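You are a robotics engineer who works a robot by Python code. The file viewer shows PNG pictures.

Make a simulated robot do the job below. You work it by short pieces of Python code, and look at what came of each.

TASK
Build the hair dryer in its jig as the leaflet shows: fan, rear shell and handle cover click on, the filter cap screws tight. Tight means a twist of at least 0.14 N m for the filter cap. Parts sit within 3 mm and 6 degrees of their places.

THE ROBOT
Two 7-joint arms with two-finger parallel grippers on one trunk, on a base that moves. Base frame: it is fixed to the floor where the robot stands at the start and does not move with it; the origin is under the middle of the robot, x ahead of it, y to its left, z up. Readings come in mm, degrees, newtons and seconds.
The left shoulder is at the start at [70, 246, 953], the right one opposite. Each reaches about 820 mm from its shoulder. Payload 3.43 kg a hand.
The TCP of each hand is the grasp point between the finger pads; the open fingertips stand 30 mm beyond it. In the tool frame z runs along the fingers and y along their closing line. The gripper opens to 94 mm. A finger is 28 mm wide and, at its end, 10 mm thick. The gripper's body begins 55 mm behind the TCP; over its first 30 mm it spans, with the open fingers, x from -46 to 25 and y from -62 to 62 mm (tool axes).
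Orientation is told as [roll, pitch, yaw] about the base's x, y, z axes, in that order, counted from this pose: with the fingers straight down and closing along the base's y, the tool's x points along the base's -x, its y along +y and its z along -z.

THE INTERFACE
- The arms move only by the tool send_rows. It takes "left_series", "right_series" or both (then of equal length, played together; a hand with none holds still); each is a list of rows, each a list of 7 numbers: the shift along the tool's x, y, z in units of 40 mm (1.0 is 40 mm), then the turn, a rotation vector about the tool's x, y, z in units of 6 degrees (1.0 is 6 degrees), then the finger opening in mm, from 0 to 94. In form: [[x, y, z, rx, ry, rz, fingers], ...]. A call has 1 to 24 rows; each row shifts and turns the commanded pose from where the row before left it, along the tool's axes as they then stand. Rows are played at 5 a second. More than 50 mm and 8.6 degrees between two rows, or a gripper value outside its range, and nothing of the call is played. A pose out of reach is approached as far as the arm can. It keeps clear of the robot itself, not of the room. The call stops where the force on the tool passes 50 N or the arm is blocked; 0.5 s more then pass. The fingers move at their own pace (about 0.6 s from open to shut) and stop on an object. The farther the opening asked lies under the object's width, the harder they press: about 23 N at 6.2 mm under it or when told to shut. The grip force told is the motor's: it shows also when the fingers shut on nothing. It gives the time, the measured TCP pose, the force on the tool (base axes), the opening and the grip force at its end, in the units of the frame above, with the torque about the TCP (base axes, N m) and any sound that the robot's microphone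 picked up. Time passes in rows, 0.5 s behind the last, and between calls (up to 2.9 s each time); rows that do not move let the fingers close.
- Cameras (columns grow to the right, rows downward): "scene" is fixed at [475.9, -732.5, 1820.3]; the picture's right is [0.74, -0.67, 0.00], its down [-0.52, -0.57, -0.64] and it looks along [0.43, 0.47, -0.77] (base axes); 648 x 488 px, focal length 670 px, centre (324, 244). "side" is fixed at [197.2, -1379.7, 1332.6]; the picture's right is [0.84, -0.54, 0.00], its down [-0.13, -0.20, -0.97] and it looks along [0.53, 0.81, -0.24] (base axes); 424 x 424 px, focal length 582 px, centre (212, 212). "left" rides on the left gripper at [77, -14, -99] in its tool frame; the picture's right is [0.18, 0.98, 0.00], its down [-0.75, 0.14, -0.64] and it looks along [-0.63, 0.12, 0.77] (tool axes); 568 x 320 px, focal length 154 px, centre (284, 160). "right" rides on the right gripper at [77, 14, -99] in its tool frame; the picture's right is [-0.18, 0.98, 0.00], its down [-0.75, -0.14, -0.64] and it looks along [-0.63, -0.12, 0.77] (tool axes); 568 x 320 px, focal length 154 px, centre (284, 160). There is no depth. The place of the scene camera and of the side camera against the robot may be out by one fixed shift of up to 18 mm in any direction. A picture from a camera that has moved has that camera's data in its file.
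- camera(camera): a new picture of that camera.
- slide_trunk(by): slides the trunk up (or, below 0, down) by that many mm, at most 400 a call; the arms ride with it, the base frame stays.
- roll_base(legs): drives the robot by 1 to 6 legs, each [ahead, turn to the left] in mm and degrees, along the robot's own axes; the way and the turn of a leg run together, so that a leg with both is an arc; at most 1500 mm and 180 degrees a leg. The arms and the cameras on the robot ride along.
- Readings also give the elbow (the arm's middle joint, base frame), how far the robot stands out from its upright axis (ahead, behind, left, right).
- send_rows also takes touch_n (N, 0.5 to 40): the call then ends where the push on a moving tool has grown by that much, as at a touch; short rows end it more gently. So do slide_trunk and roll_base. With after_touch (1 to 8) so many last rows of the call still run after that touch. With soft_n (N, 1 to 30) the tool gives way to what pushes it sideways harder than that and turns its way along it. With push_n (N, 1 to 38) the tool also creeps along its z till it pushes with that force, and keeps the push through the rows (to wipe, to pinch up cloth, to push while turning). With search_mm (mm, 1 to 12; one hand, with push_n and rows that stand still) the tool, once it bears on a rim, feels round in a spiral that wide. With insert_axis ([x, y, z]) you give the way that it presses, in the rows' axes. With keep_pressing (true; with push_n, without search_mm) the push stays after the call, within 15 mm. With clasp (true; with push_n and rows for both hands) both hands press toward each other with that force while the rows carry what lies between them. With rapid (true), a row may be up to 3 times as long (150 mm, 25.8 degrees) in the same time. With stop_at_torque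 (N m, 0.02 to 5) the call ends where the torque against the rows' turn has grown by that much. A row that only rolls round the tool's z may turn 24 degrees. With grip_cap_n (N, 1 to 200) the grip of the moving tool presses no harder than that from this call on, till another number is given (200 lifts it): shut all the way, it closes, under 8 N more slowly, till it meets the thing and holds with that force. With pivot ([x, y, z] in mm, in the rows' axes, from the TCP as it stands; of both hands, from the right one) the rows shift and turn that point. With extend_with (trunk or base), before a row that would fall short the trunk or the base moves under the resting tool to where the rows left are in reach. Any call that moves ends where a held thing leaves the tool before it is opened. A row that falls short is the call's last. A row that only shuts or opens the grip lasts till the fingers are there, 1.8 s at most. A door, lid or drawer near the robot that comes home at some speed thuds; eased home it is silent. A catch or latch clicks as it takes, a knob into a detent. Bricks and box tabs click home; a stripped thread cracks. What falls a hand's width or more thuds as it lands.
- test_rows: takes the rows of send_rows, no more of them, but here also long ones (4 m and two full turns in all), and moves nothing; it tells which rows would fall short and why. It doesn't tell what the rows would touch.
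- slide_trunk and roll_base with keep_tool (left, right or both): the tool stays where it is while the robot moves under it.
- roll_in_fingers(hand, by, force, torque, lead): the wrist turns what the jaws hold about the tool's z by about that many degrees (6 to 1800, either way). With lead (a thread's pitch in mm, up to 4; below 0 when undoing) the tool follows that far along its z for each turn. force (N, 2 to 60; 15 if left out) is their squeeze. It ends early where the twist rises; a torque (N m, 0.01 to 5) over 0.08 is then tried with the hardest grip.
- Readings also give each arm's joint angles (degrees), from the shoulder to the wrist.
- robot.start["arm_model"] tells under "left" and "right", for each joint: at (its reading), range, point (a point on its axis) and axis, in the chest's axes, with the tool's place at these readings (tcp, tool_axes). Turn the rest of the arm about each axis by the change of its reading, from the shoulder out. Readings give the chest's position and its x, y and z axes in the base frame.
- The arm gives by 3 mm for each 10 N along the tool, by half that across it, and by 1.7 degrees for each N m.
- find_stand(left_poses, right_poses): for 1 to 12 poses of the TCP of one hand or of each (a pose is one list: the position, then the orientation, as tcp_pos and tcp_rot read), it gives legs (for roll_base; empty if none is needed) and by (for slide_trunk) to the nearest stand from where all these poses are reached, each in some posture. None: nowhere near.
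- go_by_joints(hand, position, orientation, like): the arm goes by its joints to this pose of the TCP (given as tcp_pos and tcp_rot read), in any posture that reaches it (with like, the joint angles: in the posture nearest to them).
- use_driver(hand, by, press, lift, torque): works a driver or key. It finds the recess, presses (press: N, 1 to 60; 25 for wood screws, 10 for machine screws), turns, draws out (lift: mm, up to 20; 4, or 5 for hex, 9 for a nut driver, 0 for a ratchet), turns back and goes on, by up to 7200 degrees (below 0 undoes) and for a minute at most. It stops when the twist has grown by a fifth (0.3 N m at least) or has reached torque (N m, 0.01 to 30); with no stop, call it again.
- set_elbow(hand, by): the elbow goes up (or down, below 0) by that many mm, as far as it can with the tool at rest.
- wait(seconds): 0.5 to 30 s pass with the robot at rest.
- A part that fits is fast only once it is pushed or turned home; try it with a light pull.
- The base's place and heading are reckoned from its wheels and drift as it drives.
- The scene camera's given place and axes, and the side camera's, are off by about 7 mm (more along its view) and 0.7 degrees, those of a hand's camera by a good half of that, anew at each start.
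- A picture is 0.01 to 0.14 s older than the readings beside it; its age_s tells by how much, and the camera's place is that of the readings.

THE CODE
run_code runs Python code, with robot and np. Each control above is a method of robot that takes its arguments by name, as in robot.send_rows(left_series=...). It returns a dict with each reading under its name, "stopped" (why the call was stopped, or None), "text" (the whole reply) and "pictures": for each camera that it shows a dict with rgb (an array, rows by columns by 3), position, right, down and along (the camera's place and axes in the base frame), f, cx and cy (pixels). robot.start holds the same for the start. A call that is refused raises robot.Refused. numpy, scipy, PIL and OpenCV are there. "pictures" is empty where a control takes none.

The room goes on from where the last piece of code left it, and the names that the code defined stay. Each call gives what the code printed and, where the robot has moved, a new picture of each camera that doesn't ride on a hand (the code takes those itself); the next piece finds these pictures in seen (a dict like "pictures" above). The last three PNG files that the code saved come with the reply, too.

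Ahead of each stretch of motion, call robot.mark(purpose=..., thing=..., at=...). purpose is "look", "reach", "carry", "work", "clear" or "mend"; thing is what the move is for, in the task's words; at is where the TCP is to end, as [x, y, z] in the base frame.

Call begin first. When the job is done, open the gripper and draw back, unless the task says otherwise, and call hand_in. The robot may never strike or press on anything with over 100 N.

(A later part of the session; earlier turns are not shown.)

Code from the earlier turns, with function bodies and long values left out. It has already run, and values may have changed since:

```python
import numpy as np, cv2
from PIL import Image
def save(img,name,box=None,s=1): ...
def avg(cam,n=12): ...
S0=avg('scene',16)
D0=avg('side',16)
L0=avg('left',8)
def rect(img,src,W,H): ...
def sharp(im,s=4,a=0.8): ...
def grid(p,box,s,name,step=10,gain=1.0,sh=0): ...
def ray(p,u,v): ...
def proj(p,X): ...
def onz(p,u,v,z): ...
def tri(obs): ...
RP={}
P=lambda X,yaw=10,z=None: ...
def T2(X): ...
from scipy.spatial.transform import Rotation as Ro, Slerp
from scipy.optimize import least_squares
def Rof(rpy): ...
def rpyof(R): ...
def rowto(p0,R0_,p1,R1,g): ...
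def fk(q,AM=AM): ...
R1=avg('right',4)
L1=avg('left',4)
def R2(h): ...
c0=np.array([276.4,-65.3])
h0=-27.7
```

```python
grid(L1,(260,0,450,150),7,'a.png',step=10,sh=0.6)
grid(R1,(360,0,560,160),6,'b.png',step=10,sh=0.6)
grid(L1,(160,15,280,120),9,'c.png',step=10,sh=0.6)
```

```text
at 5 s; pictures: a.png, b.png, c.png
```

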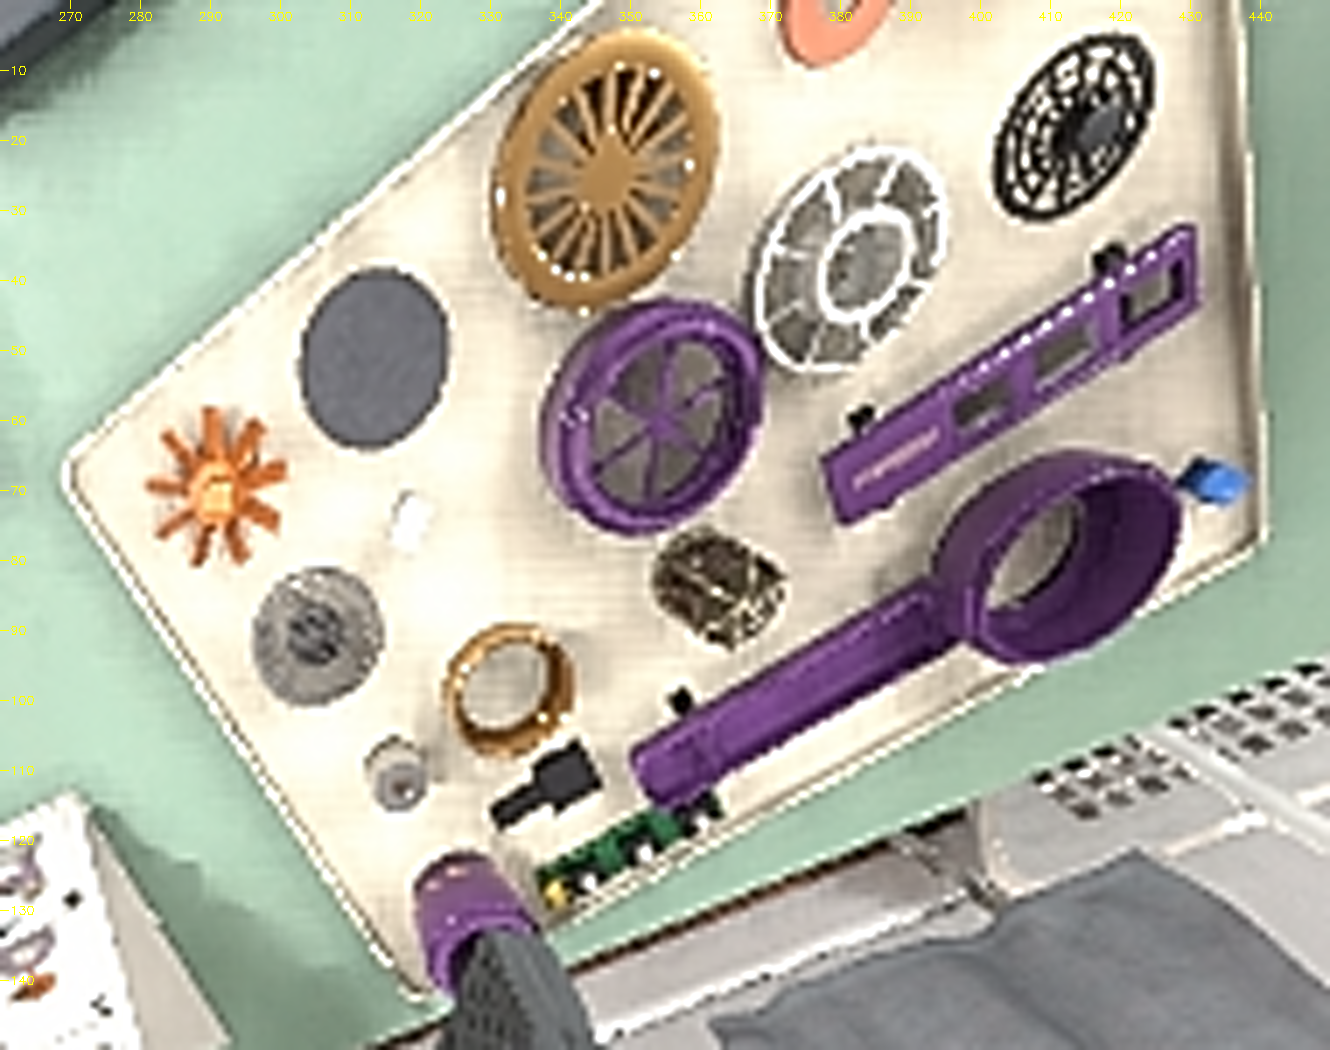

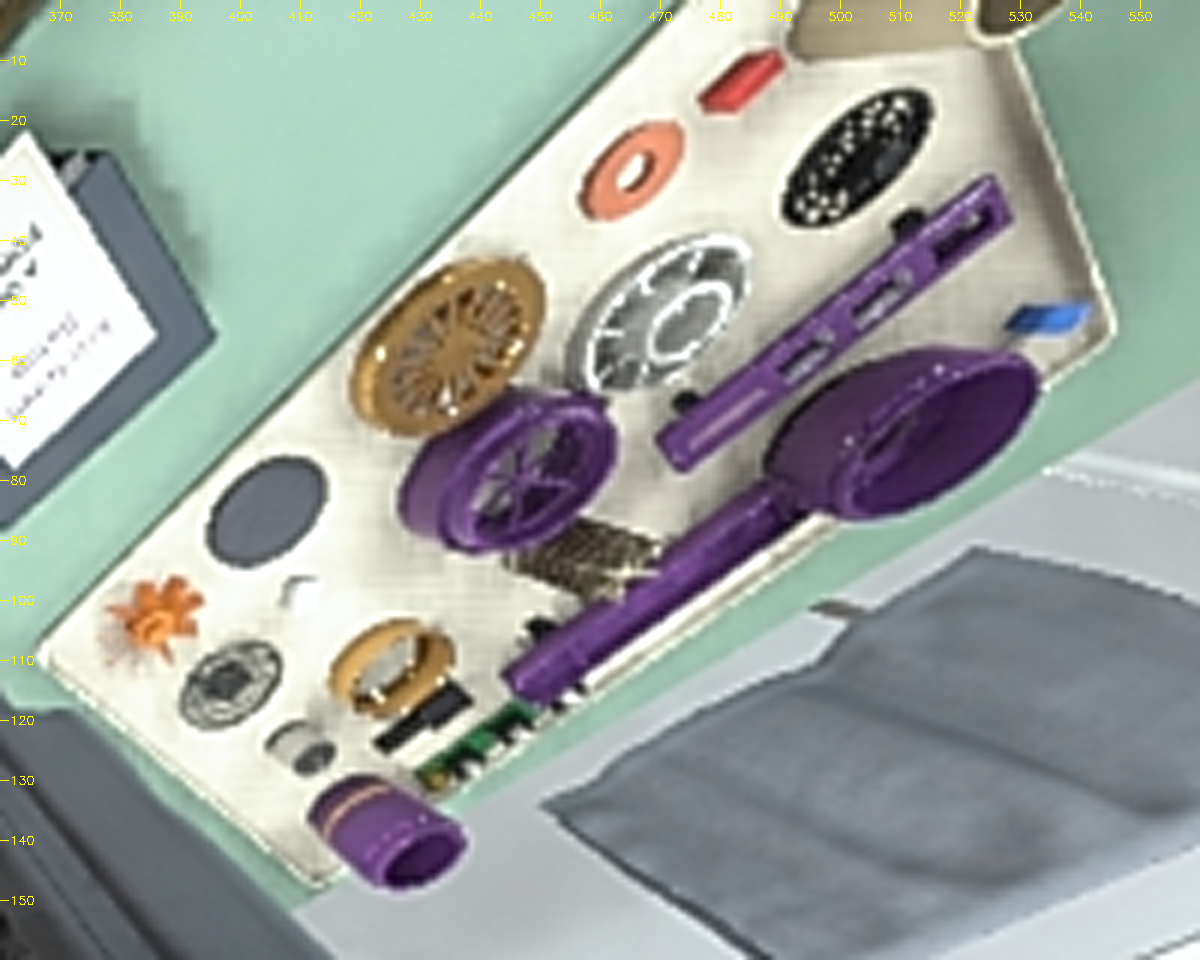

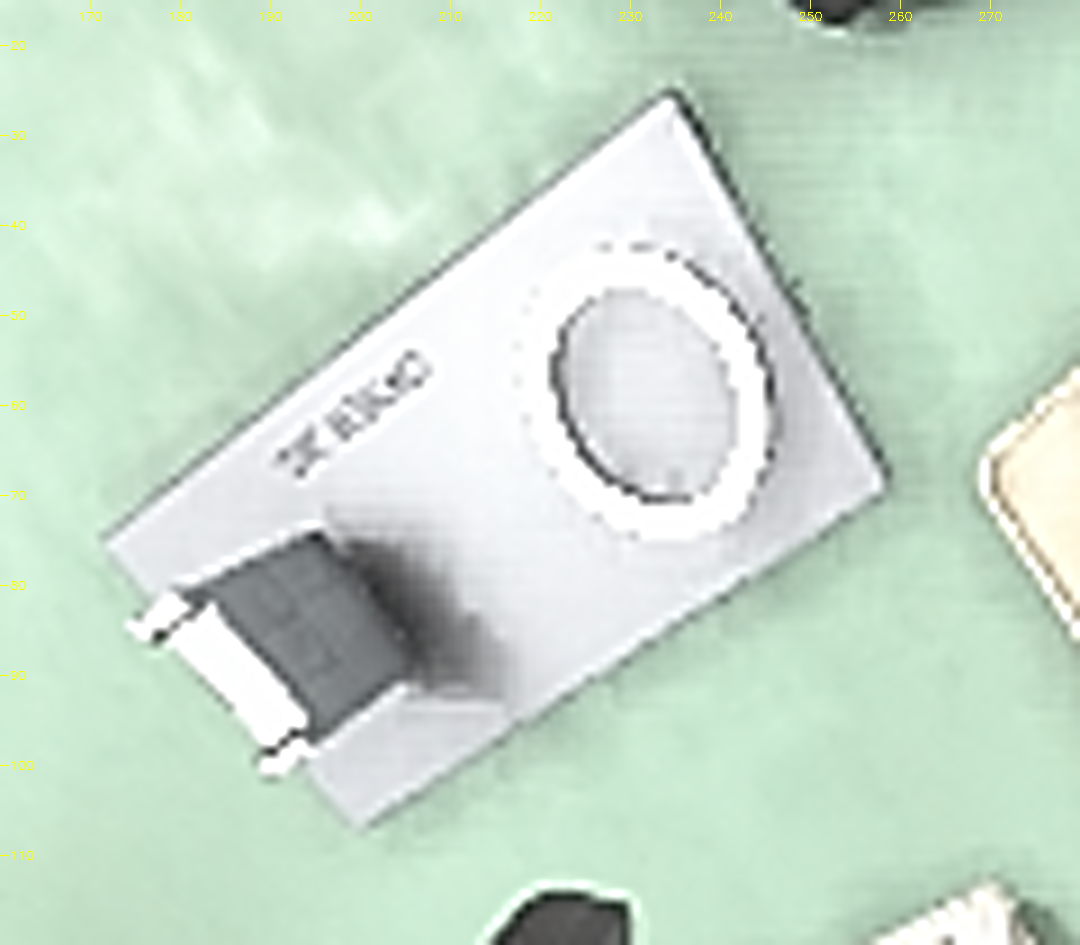

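```python
views={'S':S0,'D':D0,'L0':L0,'L1':L1,'R1':R1}
OBS={
'fan':{'S':(262.6,275.6),'D':(165.5,261.7),'L1':(291.1,70.7),'R1':(385.5,105)},
'foam':{'S':(226.7,263.6),'D':(144,260),'L1':(313.6,51.1),'R1':(404.5,85.3)},
'cap':{'S':(182.6,240.1),'D':(118.7,249.7),'L1':(346.9,24.6),'R1':(435.3,58.3)},
'rear':{'S':(214,207.9),'L1':(354.3,60.3)},
'mesh':{'S':(284.3,248),'D':(185,257),'L1':(305.4,90.9),'R1':(398.5,114.2)},
'motor':{'S':(305.9,212.8),'D':(204.3,242.3),'L1':(317.4,112.4),'R1':(412.5,126.2)},
'stem3':{'S':(310.4,169.5),'L1':(344.3,126),'R1':(438.7,128.3)},
'stem2':{'S':(297.5,164.5),'L1':(352.1,121.4),'R1':(447,122.5)},
'grille':{'S':(150.2,180.9),'D':(106.8,232.7),'L1':(416.7,18.3)},
'mount':{'S':(178.8,196.1),'L1':(384,37.9),'R1':(475.3,53),'L0':(249.6,168.8)},
'blue':{'S':(187,129),'L1':(434.6,69.1),'R1':(537.5,53)},
'washer':{'S':(146.9,225.1),'D':(97.5,246.3),'R1':(465.5,28.7),'L0':(249.5,147.6)},
'barrel':{'S':(331.3,167.8),'D':(225.5,221),'R1':(430.2,143)},
'sleeve':{'S':(110.5,181.7),'D':(82.5,219),'L0':(274,161)},
'jig_fl':{'S':(237.5,372.3),'D':(133,293),'L1':(234.7,25.8)},
'jig_fr':{'S':(366.5,465.3),'D':(210.5,329),'L0':(25.5,109.5),'L1':(171.4,75.2)},
'jig_br':{'S':(409.6,406.7),'D':(251,312),'L1':(200,107.2)},
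'jig_bl':{'S':(283.6,323.5),'L0':(141.5,144.8),'L1':(258.4,68.8)},
'ring':{'S':(285,360.1),'D':(168,286.5),'L0':(108.3,129.7),'L1':(231.8,58.7)},
}
def adj(p,x):
    q=dict(p); Rm=Ro.from_rotvec(np.radians(x[3:6])).as_matrix()
    q['position']=p['position']+x[:3]
    for k in('right','down','along'): q[k]=Rm@p[k]
    return q
names=list(OBS);vn=list(views)
X0=np.array([tri([(views[v],*uv) for v,uv in OBS[n].items()])[0] for n in names])
sig={'S':(12,0.5),'D':(12,0.5),'L0':(4,0.35),'L1':(3,0.3),'R1':(3,0.3)}
def res(x):
    C={v:adj(views[v],x[6*i:6*i+6]) for i,v in enumerate(vn)};X=x[6*len(vn):].reshape(-1,3);r=[]
    for n,Xi in zip(names,X):
        for v,uv in OBS[n].items(): r+=list((proj(C[v],Xi)-uv)/0.3)
    for i,v in enumerate(vn): r+=list(x[6*i:6*i+3]/sig[v][0])+list(x[6*i+3:6*i+6]/sig[v][1])
    zj=X[[names.index('jig_'+k) for k in('fl','fr','br','bl')],2]; r+=list((zj-zj.mean())/0.2)
    return np.array(r)
s=least_squares(res,np.r_[np.zeros(6*len(vn)),X0.ravel()],loss='soft_l1')
for i,v in enumerate(vn): print(v,s.x[6*i:6*i+6])
XB=dict(zip(names,s.x[6*len(vn):].reshape(-1,3)))
CB={v:adj(views[v],s.x[6*i:6*i+6]) for i,v in enumerate(vn)}
for n in names: print(n,XB[n].round(1),T2(XB[n]),{v:tuple((proj(CB[v],XB[n])-uv).round(1).tolist()) for v,uv in OBS[n].items()})
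```

```text
S [ 1.22 -2.82 -9.09 -0.16  0.58  0.33]
D [ 0.96 -9.56  4.14 -0.38  0.04  0.1 ]
L0 [-2.32  1.64  2.12 -0.01  0.04  0.08]
L1 [-2.25  0.61  2.09  0.18  0.09 -0.18]
R1 [ 7.73 -0.85 -4.91 -0.3   0.01 -0.55]
fan [ 872.1 -125.5  841.4] [ 835. -282.  841.] {'S': (0.0, 0.4), 'D': (0.3, -0.1), 'L1': (0.1, -0.2), 'R1': (1.0, 0.1)}
foam [846.3 -49.6 827.9] [ 823. -203.  828.] {'S': (-0.1, -0.2), 'D': (-0.2, 0.1), 'L1': (-0.1, 0.2), 'R1': (-0.1, 0.0)}
cap [814.7  44.7 836.8] [ 809. -105.  837.] {'S': (-0.1, 0.1), 'D': (-0.4, 0.0), 'L1': (-0.0, 0.4), 'R1': (0.1, 0.1)}
rear [899.2  55.8 855.6] [ 894. -109.  856.] {'S': (0.0, -0.0), 'L1': (0.0, -0.0)}
mesh [946.8 -96.1 832.1] [ 913. -267.  832.] {'S': (-0.0, -0.0), 'D': (0.1, -0.1), 'L1': (0.0, 0.1), 'R1': (-0.1, -0.3)}
motor [1022.8  -71.8  854.1] [ 993. -257.  854.] {'S': (0.1, -0.2), 'D': (-0.1, 0.1), 'L1': (-0.0, -0.2), 'R1': (-0.1, 0.1)}
stem3 [1113.1   18.1  844.1] [1098. -185.  844.] {'S': (0.0, 0.1), 'L1': (-0.2, 0.1), 'R1': (0.3, -0.1)}
stem2 [1103.9   48.1  842.9] [1094. -154.  843.] {'S': (-0.0, 0.0), 'L1': (-0.1, 0.2), 'R1': (0.0, -0.1)}
grille [855.6 220.2 836. ] [881.  61. 836.] {'S': (-0.1, -0.0), 'D': (0.3, 0.0), 'L1': (-0.0, -0.0)}
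mount [871.5 138.2 844.3] [882. -23. 844.] {'S': (-0.1, -0.2), 'L1': (-0.0, -0.3), 'R1': (-0.7, 0.3), 'L0': (0.4, 0.2)}
blue [1002.   299.8  836.7] [1040.  112.  837.] {'S': (0.1, 0.1), 'L1': (0.1, -0.1), 'R1': (0.0, 0.1)}
washer [788.3 129.8 828.1] [799. -16. 828.] {'S': (0.0, 0.0), 'D': (0.2, 0.1), 'R1': (0.1, -0.1), 'L0': (-0.1, -0.0)}
barrel [1111.   -47.2  897.7] [1084. -249.  898.] {'S': (-0.0, -0.0), 'D': (0.1, -0.0), 'R1': (-0.1, -0.1)}
sleeve [776.9 214.8 891.9] [803.  70. 892.] {'S': (0.2, -0.1), 'D': (-0.4, -0.0), 'L0': (0.0, -0.1)}
jig_fl [ 724.3 -242.1  827.3] [ 668. -370.  827.] {'S': (0.1, -0.1), 'D': (0.3, -0.2), 'L1': (-0.1, -1.1)}
jig_fr [ 772.4 -495.1  827.3] [ 669. -628.  827.] {'S': (0.1, -0.0), 'D': (-0.0, -0.1), 'L0': (0.0, -0.1), 'L1': (-0.1, -0.1)}
jig_br [ 888.5 -473.4  827.4] [ 787. -627.  827.] {'S': (-0.1, -0.0), 'D': (0.1, 0.1), 'L1': (0.0, 0.0)}
jig_bl [ 840.5 -221.   827.4] [ 786. -370.  827.] {'S': (0.0, 0.1), 'L0': (0.0, -0.7), 'L1': (0.6, 0.2)}
ring [ 791.3 -284.2  842.3] [ 726. -424.  842.] {'S': (-0.1, 0.1), 'D': (-0.3, 0.1), 'L0': (-0.1, 0.5), 'L1': (0.1, 0.3)}
at 5 s; pictures: none, as the robot has not moved
```

```python
r=robot.roll_base(legs=[[-15,-32.5]]); print(r['text'])
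R2p=avg('right',4);L2=avg('left',6)
grid(R2p,(0,0,568,320),2.2,'a.png',step=20)
grid(L2,(0,0,568,320),2.2,'b.png',step=20)
last=r
```

```text
time: 7.5
left_tcp_pos: [709.3, -439.2, 1281.0]
left_tcp_rot: [0.0, 0.0, -60.6]
left_contact_force: [-0.3, -0.1, 0.1]
left_torque: [0.03, 0.02, -0.02]
left_gripper_width: 94.1
left_finger_force: 0.0
left_joint angles: [143.5, -0.1, 16.0, 28.3, 56.6, -156.1, 75.5]
left_elbow: [600.8, -172.6, 1298.1]
right_tcp_pos: [310.8, -412.6, 1340.6]
right_tcp_rot: [0.0, 0.0, -60.6]
right_contact_force: [-0.4, -1.0, -0.9]
right_torque: [0.01, 0.01, 0.05]
right_gripper_width: 94.0
right_finger_force: 0.1
right_joint angles: [169.7, 23.3, 58.9, 75.2, 48.8, -161.9, 120.4]
right_elbow: [33.4, -338.2, 1353.0]
trunk travel left (down, up): [-663.0, 177.0]
robot x, y, heading: [257.8, -56.7, -60.4]
stands out: [605.0, 272.0, 309.0, 417.0]
chest position: [263.5, -57.4, 1083.2]
chest axes: [[0.4909, -0.8712, -0.0002], [0.8712, 0.4909, -0.0002], [0.0003, -0.0001, 1.0]]
at 8 s; pictures: scene, side, a.png, b.png
```

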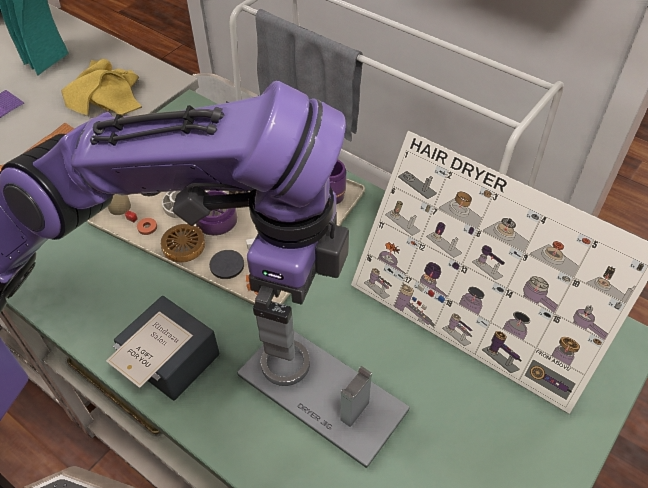

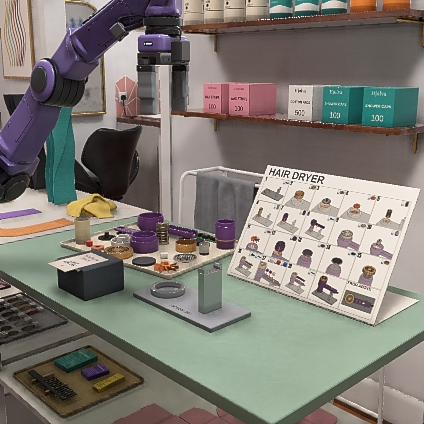

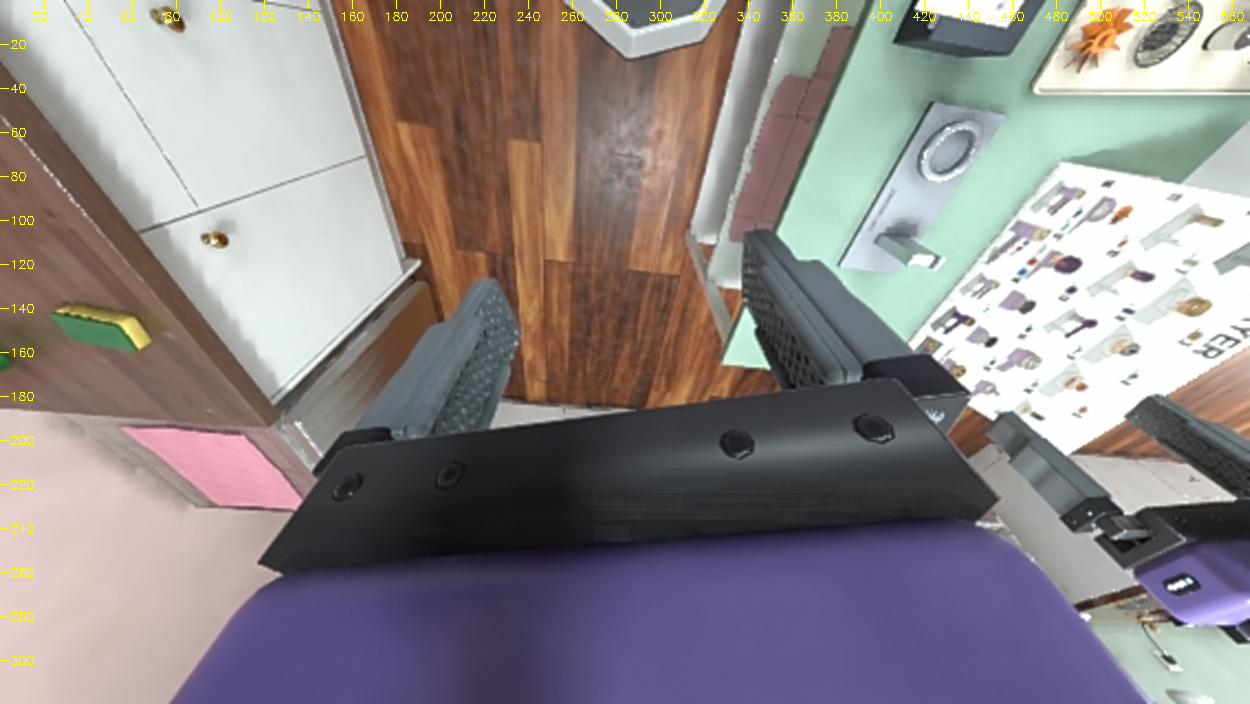

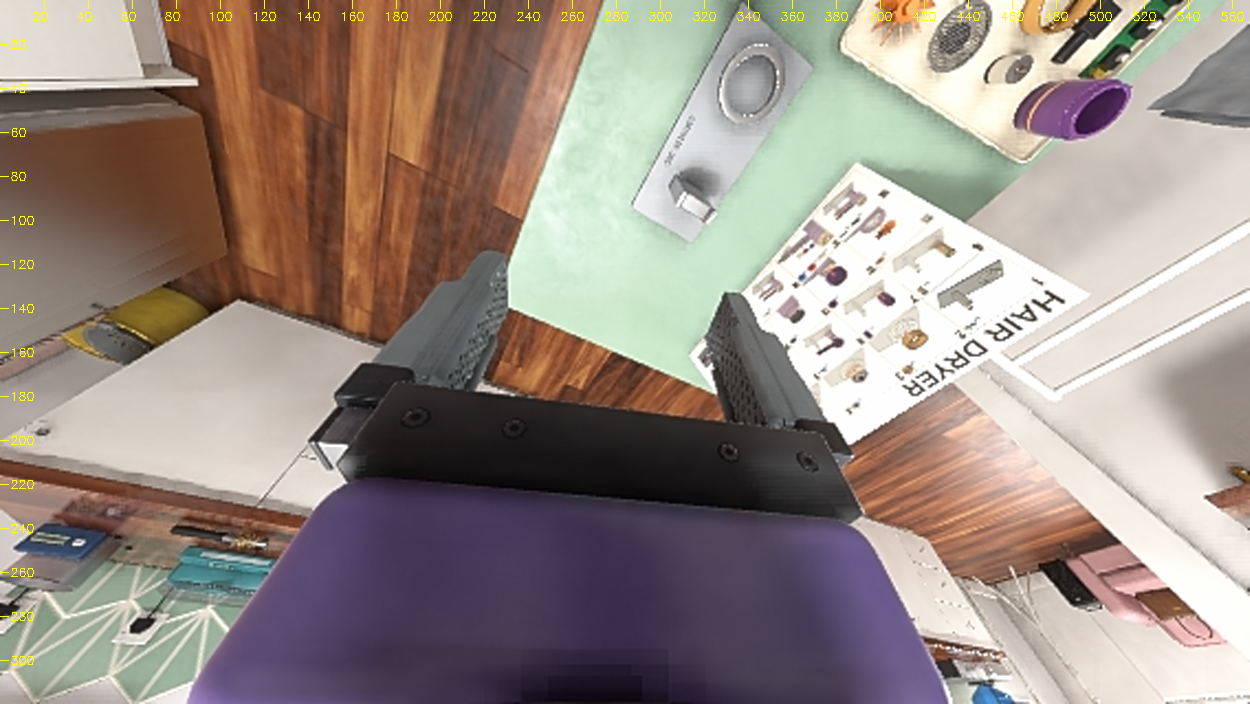

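```python
from scipy.ndimage import map_coordinates, gaussian_filter
def sample(img,uv,order=3):
    uv=np.asarray(uv); co=[uv[...,1]-0.5,uv[...,0]-0.5]
    return np.stack([map_coordinates(img[...,c],co,order=order,mode='nearest') for c in range(3)],-1)
def circ(c,n=90,a=None):
    a=np.linspace(0,2*np.pi,n,endpoint=False) if a is None else a
    return np.stack([c[0]+c[3]*np.cos(a),c[1]+c[3]*np.sin(a),np.full(len(a),c[2],float)],-1)
def crop_at(p,X,half,size=420,curves=(),gain=1.0,gamma=1.0,sh=0.0,label=None,rot=False):
    """crop round the projection of X, half = half width in mm"""
    X=np.asarray(X,float);uv=proj(p,X);d=np.linalg.norm(X-p['position'])
    # virtual pinhole that looks at X, upright
    al=(X-p['position'])/d; rt=np.cross(al,[0,0,1.]); 
    if np.linalg.norm(rt)<0.15: rt=-np.asarray(p['right']) if 'tcp' in p else np.asarray(p['right'])
    rt=rt-al*(rt@al); rt/=np.linalg.norm(rt);dn=np.cross(al,rt)
    v=dict(position=p['position'],right=rt,down=dn,along=al,f=size/2*d/half,cx=size/2,cy=size/2)
    g=(np.arange(size)+0.5-size/2)/v['f']
    Pw=p['position']+al+g[None,:,None]*rt+g[:,None,None]*dn
    m=proj(p,Pw).astype(np.float32)-0.5
    im=cv2.remap(np.asarray(p['rgb'],np.float32),m[...,0],m[...,1],cv2.INTER_CUBIC)
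    if sh: im=sharp(im,v['f']/p['f']*0.8,sh)
    im=255*np.clip(im*gain/255,0,1)**gamma
    im=np.ascontiguousarray(im.astype(np.uint8))
    cols=[(0,255,255),(255,255,0),(0,255,0),(255,0,0),(255,128,0),(255,255,255)]
    for i,cv_ in enumerate(curves):
        for q in proj(v,cv_):
            if np.all(np.abs(q)<5000): cv2.circle(im,(int(round(q[0]*8-4)),int(round(q[1]*8-4))),6,cols[i%6],-1,cv2.LINE_AA,3)
    if label: cv2.putText(im,label,(4,14),0,0.5,(255,255,0),1)
    return im
def ortho(p,z,c,half,size=600,curves=(),gain=1.0,gamma=1.0,step=10,label=None,yaw=0):
    s=size/(2*half); g=(np.arange(size)+0.5-size/2)/s
    ex=np.r_[R2(yaw)@[1,0],0];ey=np.r_[R2(yaw)@[0,1],0];c3=np.array([c[0],c[1],z])
    Pw=c3-g[:,None,None]*ex-g[None,:,None]*ey
    m=proj(p,Pw).astype(np.float32)-0.5
    im=cv2.remap(np.asarray(p['rgb'],np.float32),m[...,0],m[...,1],cv2.INTER_CUBIC)
    im=np.ascontiguousarray((255*np.clip(im*gain/255,0,1)**gamma).astype(np.uint8))
    for k in range(-int(half//step),int(half//step)+1):
        t=int(size/2-k*step*s)
        cv2.line(im,(0,t),(8,t),(255,255,0),1);cv2.line(im,(t,0),(t,8),(255,255,0),1)
        cv2.putText(im,str(k*step),(10,t+4),0,0.35,(255,255,0),1);cv2.putText(im,str(k*step),(t-8,20),0,0.35,(255,255,0),1)
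    cv2.drawMarker(im,(size//2,size//2),(255,0,0),0,10,1)
    cols=[(0,255,255),(255,255,0),(0,255,0),(255,0,0),(255,128,0),(255,255,255)]
    for i,cv_ in enumerate(curves):
        d=cv_-p['position'];Q=p['position']+d*((z-p['position'][2])/d[:,2])[:,None]-c3
        for q in Q: cv2.circle(im,(int(round((size/2-q@ey*s)*8-4)),int(round((size/2-q@ex*s)*8-4))),6,cols[i%6],-1,cv2.LINE_AA,3)
    if label: cv2.putText(im,label,(4,size-6),0,0.5,(255,255,0),1)
    return im
def tile(ims,nc,name):
    ims=list(ims)
    while len(ims)%nc: ims.append(np.zeros_like(ims[0]))
    Image.fromarray(np.vstack([np.hstack(ims[i:i+nc]) for i in range(0,len(ims),nc)])).save(name)
S,D=CB['S'],CB['D']
def dia(p,X,npx): return npx*((X-p['position'])@p['along'])/p['f']
noz,_=tri([(S,276.5,204.8),(D,186,242),(CB['L1'],333,99.3)]);print('nozzle',noz,_,dia(D,noz,20.5))
cs={'nozzle':[(noz[0],noz[1],noz[2],28),(noz[0],noz[1],822.5,28),(noz[0],noz[1],826,22)],
 'ring':[(*XB['ring'],38),(*XB['ring'],29),(*XB['ring'][:2],827.3,38)],
 'grille':[(*XB['grille'],6),(*XB['grille'][:2],825,25.5)],
 'washer':[(*XB['washer'],18),(*XB['washer'],7),(*XB['washer'][:2],822.5,18)]}
ims=[]
for k,cl in cs.items():
    for p in (S,D,CB['L1'] if k!='washer' else CB['L0']): ims.append(crop_at(p,np.array(cl[0][:3])-[0,0,5],50,330,[circ(c,40) for c in cl],sh=0.5,label=k))
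tile(ims,3,'a.png')
```

```text
nozzle [998.79 -11.68 843.9 ] [array([0.1, 0.6]), array([-0.1, -0.1]), array([0.2, 0.2])] 58.56167173247016
at 8 s; pictures: a.png
```

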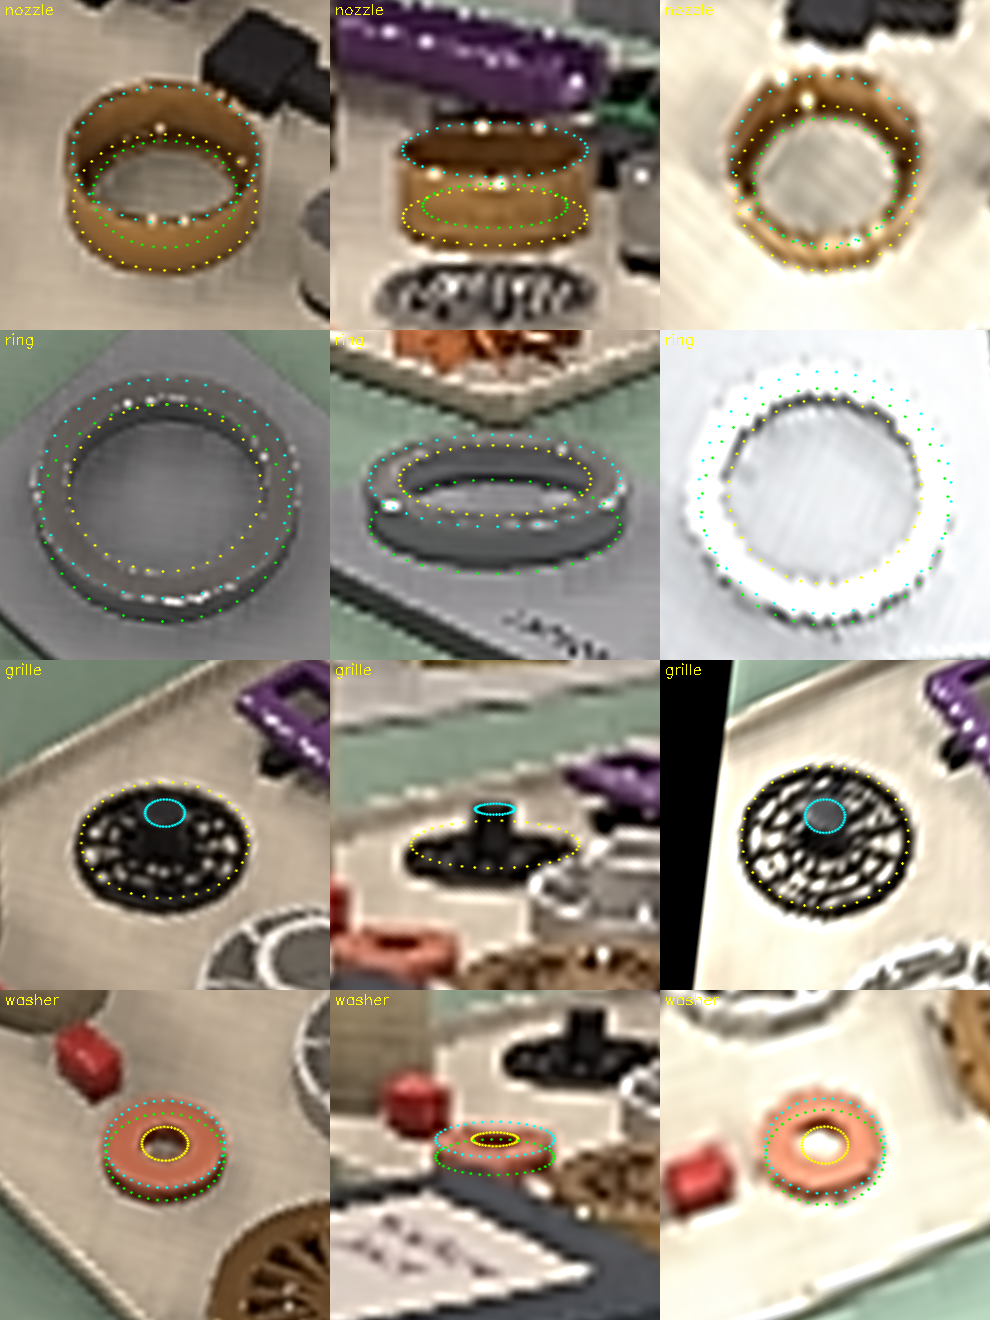

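```python
for p,tp,tr in ((L0,[552.4,201.1,1151.2],[-0.1,-0.1,0]),(L1,[854.3,-145.5,1280.3],[0,-0.2,-27.7]),(L2,[709.3,-439.2,1281.0],[0,0,-60.6])):
    R=Rof(tr); print(R.T@(p['position']-tp),R.T@p['right']*100,R.T@p['down']*100,R.T@p['along']*100)
print(last['left_tcp_pos'],last['left_tcp_rot'],last['left_joint angles'],last['chest position'])
print(robot.camera(camera='left')['text'])
def chestT(r):
    return np.array(r['chest position']),np.array(r['chest axes'])
c,A=chestT(last); t,Rr_,_=fk(last['left_joint angles']); print(c+A@t,c+A.T@t,rpyof(A@Rr_))
```

```text
[ 78.73 -14.27 -98.41] [18.27 98.32 -0.19] [-75.4   13.88 -64.21] [-63.1   11.88  76.67]
[  77.78  -14.25 -100.17] [18.29 98.32 -0.24] [-75.59  13.91 -63.99] [-62.87  11.89  76.85]
[ 77.44 -15.82 -97.7 ] [18.4  98.29  0.04] [-75.33  14.13 -64.24] [-63.14  11.78  76.64]
[709.3, -439.2, 1281.0] [0.0, 0.0, -60.6] [143.5, -0.1, 16.0, 28.3, 56.6, -156.1, 75.5] [263.5, -57.4, 1083.2]
taken
[ 359.14  521.27 1281.44] [ 709.   -439.04 1281.14] [ 0.02 -0.1  60.61]
at 8 s; pictures: none, as the robot has not moved
```

```python
print('leaflet',[T2(tri(o)[0]) for o in ([(S,408,130.5),(D,268,165)],[(S,351,285),(D,227,275)],[(S,569.5,413),(D,374,326)])])
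a_=np.radians(-10.53);t_=np.radians(40)
CR=np.array([-np.sin(a_),np.cos(a_),0]);CA=np.array([-np.sin(t_)*np.cos(a_),-np.sin(t_)*np.sin(a_),np.cos(t_)]);CD=np.cross(CA,CR)
MN=np.stack([CR,CD,CA],1); TN=np.array([77.4,-14.4,-98.9]); print(MN.T)
class G: pass
G.p=np.array([709.2,-439.0,1280.7]);G.R=Rof([0,-0.05,-60.6]);G.g=94.;G.vp=0.4;G.vr=0.005;G.mount=np.zeros(6)
LOG=[];V={}
def campose(p,R,m=None):
    m=G.mount if m is None else m
    M=R@Ro.from_rotvec(np.radians(m[3:6])).as_matrix()@MN
    return dict(position=p+R@(TN+m[:3]),right=M[:,0],down=M[:,1],along=M[:,2],f=154.4,cx=284.,cy=160.)
def fuse(p,R,vp=0.55,vr=0.006):
    k=G.vp/(G.vp+vp); G.p=G.p+k*(p-G.p); G.vp*=1-k
    k=G.vr/(G.vr+vr); G.R=Ro.from_rotvec(k*Ro.from_matrix(R@G.R.T).as_rotvec()).as_matrix()@G.R; G.vr*=1-k
def brief(r):
    print('t',r['time'],'stop',r['stopped'],'| tcp',r['left_tcp_pos'],r['left_tcp_rot'],'| est',G.p.round(1),rpyof(G.R).round(2),'| F',r['left_contact_force'],'T',r['left_torque'],'| w',r['left_gripper_width'],'gf',r['left_finger_force'],'| q',r['left_joint angles'],'elb',r['left_elbow'],'chest',r['chest position'][2])
    known=('time','left_','right_','trunk travel','robot x','stands out','chest ')
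    for l in r['text'].split('\n'):
        if not l.startswith(known): print('  >>',l)
def plan(wps,step=40,astep=7.5,blend=30,ease=True,p0=None,R0=None):
    """wps: list of (pos, R or rpy or None, grip or None) -> list of (p,R,g)"""
    Ps=[G.p.copy() if p0 is None else p0];Rs=[G.R.copy() if R0 is None else R0];gs=[G.g]
    for w in wps:
        Ps.append(np.asarray(w[0],float)); R=w[1] if len(w)>1 else None
        Rs.append(Rs[-1] if R is None else (Rof(R) if np.ndim(R)==1 else R)); gs.append(gs[-1] if len(w)<3 or w[2] is None else w[2])
    n=len(Ps);L=[max(np.linalg.norm(Ps[i+1]-Ps[i]),np.degrees(Ro.from_matrix(Rs[i].T@Rs[i+1]).magnitude())/astep*step,1e-3) for i in range(n-1)]
    Sx=np.r_[0,np.cumsum(L)];Pa=np.array(Ps);sl=Slerp(Sx,Ro.from_matrix(Rs))
    def lin(s): return np.array([np.interp(s,Sx,Pa[:,k]) for k in range(3)])
    def at(s):
        for i in range(1,n-1):
            b=min(blend,L[i-1]/2,L[i]/2)
            if abs(s-Sx[i])<b:
                t=(s-Sx[i]+b)/(2*b); return (1-t)**2*lin(Sx[i]-b)+2*t*(1-t)*Pa[i]+t*t*lin(Sx[i]+b)
        return lin(s)
    tot=Sx[-1];N=1
    while True:
        w=np.array([min(1,(i+0.8)/2.2,(N-i-0.4)/2.4) if ease else 1 for i in range(N)]);w=w/w.sum()*tot
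        if w.max()<=step*1.001: break
        N+=1
    ss=np.minimum(np.cumsum(w),tot)
    out=[]
    for s in ss:
        i=min(np.searchsorted(Sx,s-1e-6),n-1); out.append((at(s),sl(s).as_matrix(),gs[max(i,1)]))
    return out
def torows(path,p=None,R=None):
    p=G.p if p is None else p;R=G.R if R is None else R;rows=[]
    for p1,R1,g in path: rows.append(rowto(p,R,p1,R1,g));p,R=p1,R1
    return rows
def send(path,free=True,**kw):
    r=None
    for i in range(0,len(path),24):
        part=path[i:i+24]; dist=np.linalg.norm(part[-1][0]-G.p)
        r=robot.send_rows(left_series=torows(part),**kw); G.g=part[-1][2]
        mp,mR=np.array(r['left_tcp_pos']),Rof(r['left_tcp_rot'])
        odd=r['stopped'] is not None or any(k in kw for k in('push_n','soft_n')) or np.linalg.norm(mp-part[-1][0])>5
        LOG.append(dict(cmd=part[-1][:2],r={k:v for k,v in r.items() if k!='pictures'},odd=odd,free=free,kw=kw))
        if odd: G.p,G.R,G.vp,G.vr=mp,mR,0.6,0.006
        else:
            G.p,G.R=part[-1][0].copy(),part[-1][1].copy(); G.vp+=(0.0015*dist)**2+0.005;G.vr+=0.0005
            if free: fuse(mp,mR)
        G.r=r; brief(r)
        if r['stopped'] is not None: break
    return r
def go(wps,test=False,free=True,step=40,astep=7.5,blend=30,ease=True,hold=0,**kw):
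    path=plan(wps,step,astep,blend,ease); path+= [path[-1]]*hold
    if test:
        t=robot.test_rows(left_series=torows(path[:24] if len(path)<=24 else [path[i] for i in np.linspace(0,len(path)-1,24).round().astype(int)]))['text']
        if 'every row is in reach' not in t: print('NOT MOVED:',t); return None
    return send(path,free,**kw)
def snap(name,n=6,free=True):
    p=avg('left',n); M=np.stack([p['right'],p['down'],p['along']],1); U,_,Vt=np.linalg.svd(M@MN.T); Rm=U@Vt; pm=p['position']-Rm@TN
    if free: fuse(pm,Rm)
    v=dict(rgb=p['rgb'],tcp=(G.p.copy(),G.R.copy()),raw=(pm,Rm),read=(np.array(G.r['left_tcp_pos']),Rof(G.r['left_tcp_rot'])),g=G.r['left_gripper_width'],q=G.r['left_joint angles'],ilog=len(LOG)-1,name=name)
    v.update(campose(G.p,G.R)); V[name]=v; print(name,'cam-based tcp',pm.round(1),rpyof(Rm).round(2),'est',G.p.round(1)); return v
G.r=last
v=snap('a0')
robot.mark(purpose='reach',thing='nozzle ring',at=[999,-12,867])
go([([815,-275,1075],[0,0,-45])],test=True)
v=snap('a1'); grid(v,(0,0,568,320),2.2,'a.png',step=20)
```

```text
leaflet [array([1078., -410., 1082.]), array([ 930., -410.,  815.]), array([ 935., -833.,  819.])]
[[ 0.18  0.98  0.  ]
 [-0.75  0.14 -0.64]
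 [-0.63  0.12  0.77]]
a0 cam-based tcp [ 708.  -439.8 1279.8] [ -0.03   0.03 -60.53] est [ 708.7 -439.3 1280.3]
t 9.9 stop None | tcp [815.8, -275.6, 1075.5] [0.0, 0.0, -45.3] | est [ 815.3 -275.3 1075.2] [  0.    0.  -45.1] | F [-0.6, -0.1, 0.2] T [0.02, 0.0, 0.01] | w 94.1 gf 0.0 | q [169.6, 6.6, -15.9, 99.4, 19.7, -81.4, 23.0] elb [590.6, -47.0, 1359.5] chest 1082.7
  >> left joints allow a turn about the tool's z of: [190.0, -140.0]
a1 cam-based tcp [ 815.6 -273.5 1077.3] [ -0.02   0.12 -45.3 ] est [ 815.4 -274.7 1075.9]
at 10 s; pictures: scene, side, a.png
```

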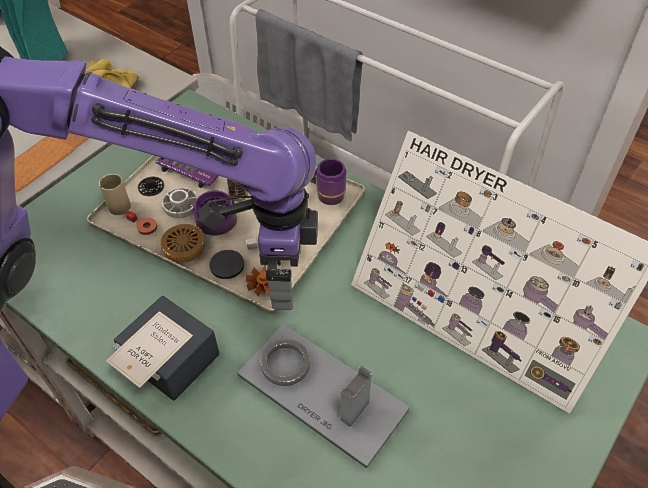

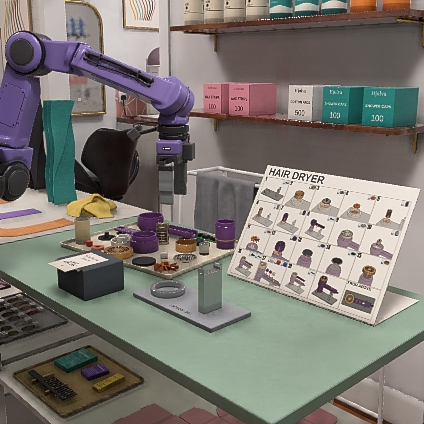

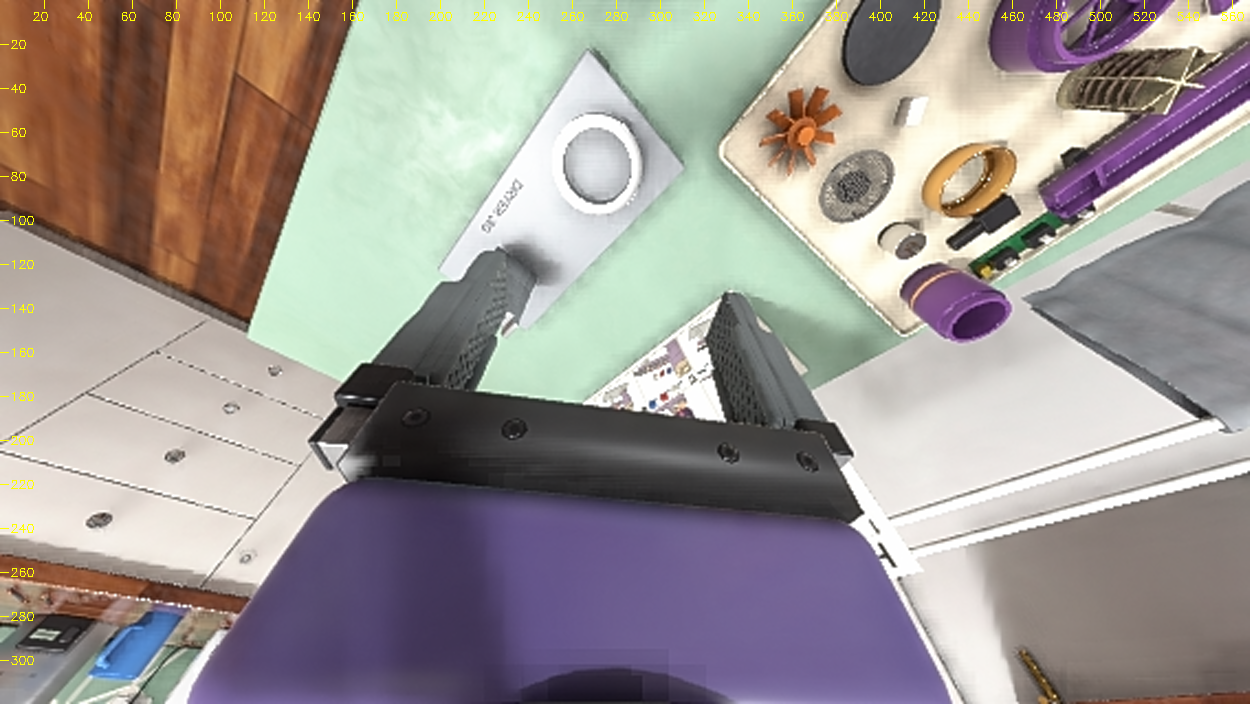

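```python
go([([935,-100,995],[0,0,-30],80)],test=True)
v=snap('a2'); grid(v,(0,0,568,200),2.4,'a.png',step=20)
go([([999,-12,935],[0,0,-20],80)],test=True)
v=snap('a3'); grid(v,(0,0,568,200),2.4,'b.png',step=20)
```

```text
t 12.0 stop None | tcp [933.3, -98.5, 994.2] [-0.4, -0.1, -30.1] | est [934.4 -99.5 994.7] [ -0.1   -0.03 -30.03] | F [-0.4, 0.6, -0.2] T [0.0, 0.01, 0.01] | w 80.3 gf 0.1 | q [158.5, 10.5, -49.3, 100.6, 30.4, -68.1, -6.5] elb [636.5, -65.9, 1335.7] chest 1082.5
  >> left joints allow a turn about the tool's z of: [180.0, -200.0]
a2 cam-based tcp [933.5 -98.6 994.4] [ -0.22  -0.25 -29.89] est [934.2 -99.3 994.6]
t 13.5 stop None | tcp [998.3, -13.0, 933.9] [0.1, 0.1, -20.0] | est [998.8 -12.2 934.7] [  0.02   0.02 -20.  ] | F [-0.4, -0.9, -0.8] T [0.03, 0.02, -0.01] | w 80.3 gf 0.0 | q [152.0, 26.9, -56.0, 88.6, 29.1, -64.4, -8.3] elb [706.0, -40.6, 1291.0] chest 1082.5
  >> left joints allow a turn about the tool's z of: [180.0, -200.0]
a3 cam-based tcp [997.8 -12.7 934.6] [  0.19   0.21 -19.98] est [998.6 -12.3 934.7]
at 13 s; pictures: scene, side, a.png, b.png
```

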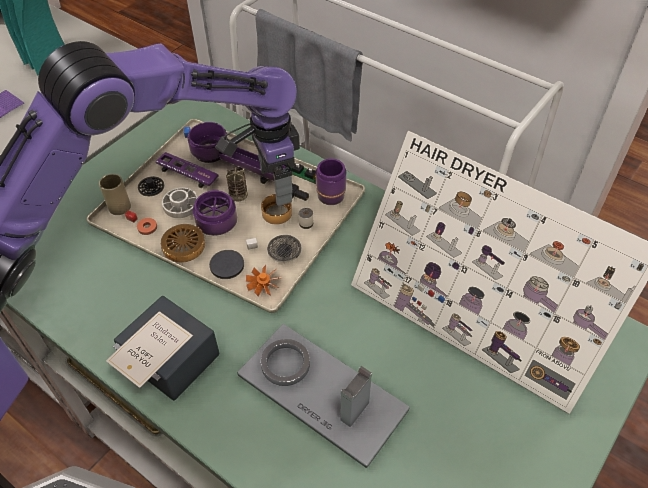

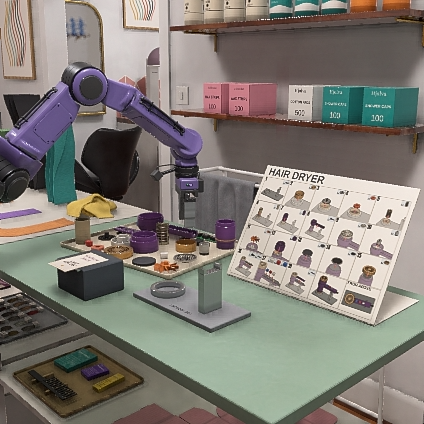

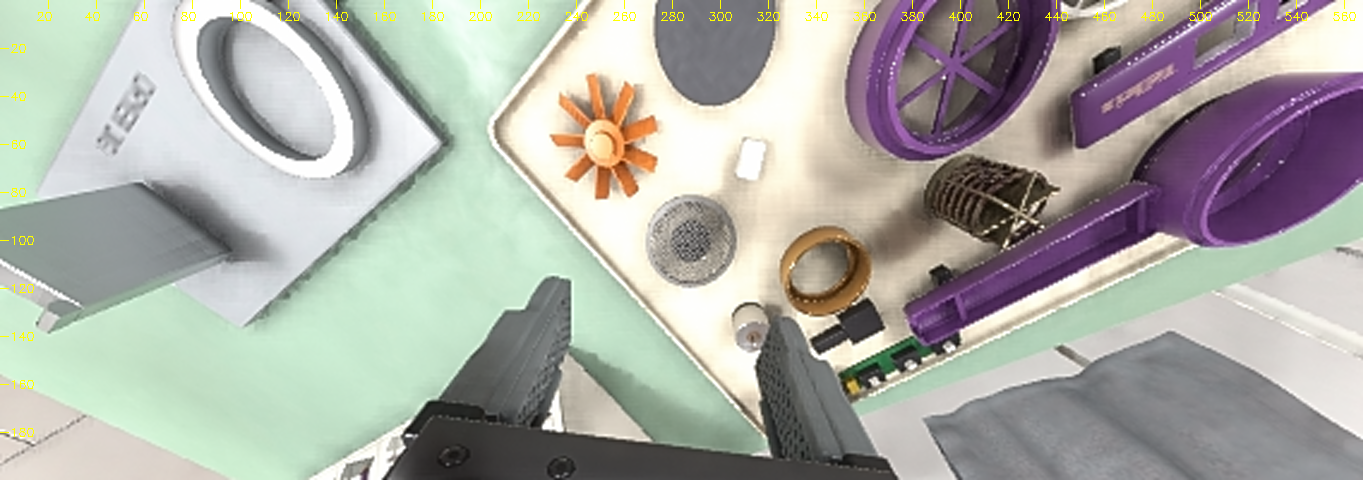

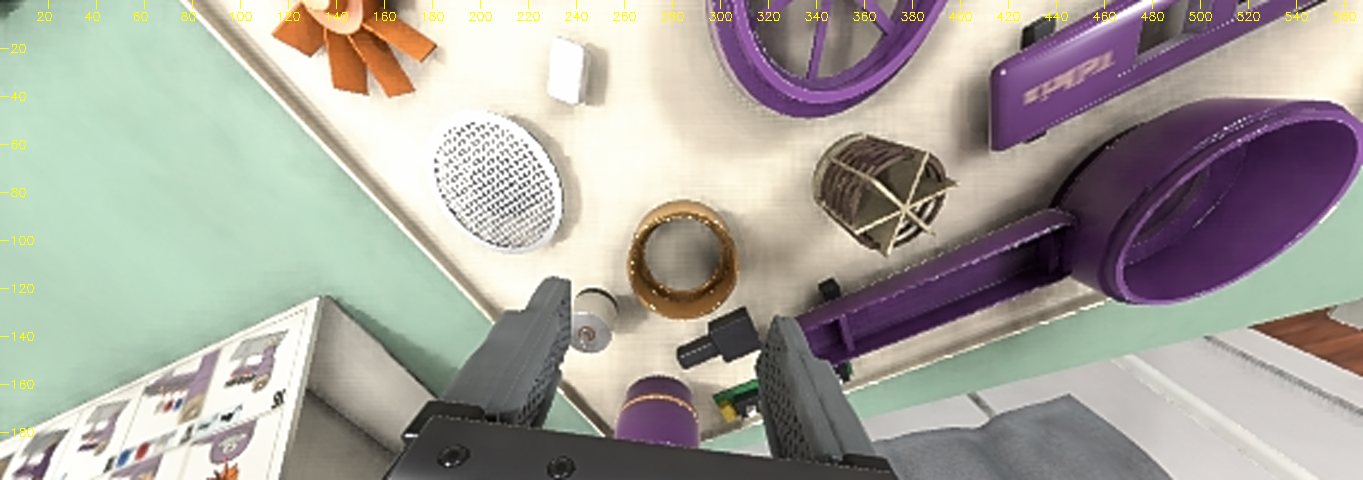

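```python
grid(V['a3'],(170,0,410,190),5.5,'a.png',step=10,sh=0.3)
grid(V['a2'],(190,0,450,175),5,'b.png',step=10,sh=0.3)
grid(V['a1'],(190,0,480,170),4.6,'c.png',step=10,sh=0.3)
```

```text
at 13 s; pictures: a.png, b.png, c.png
```

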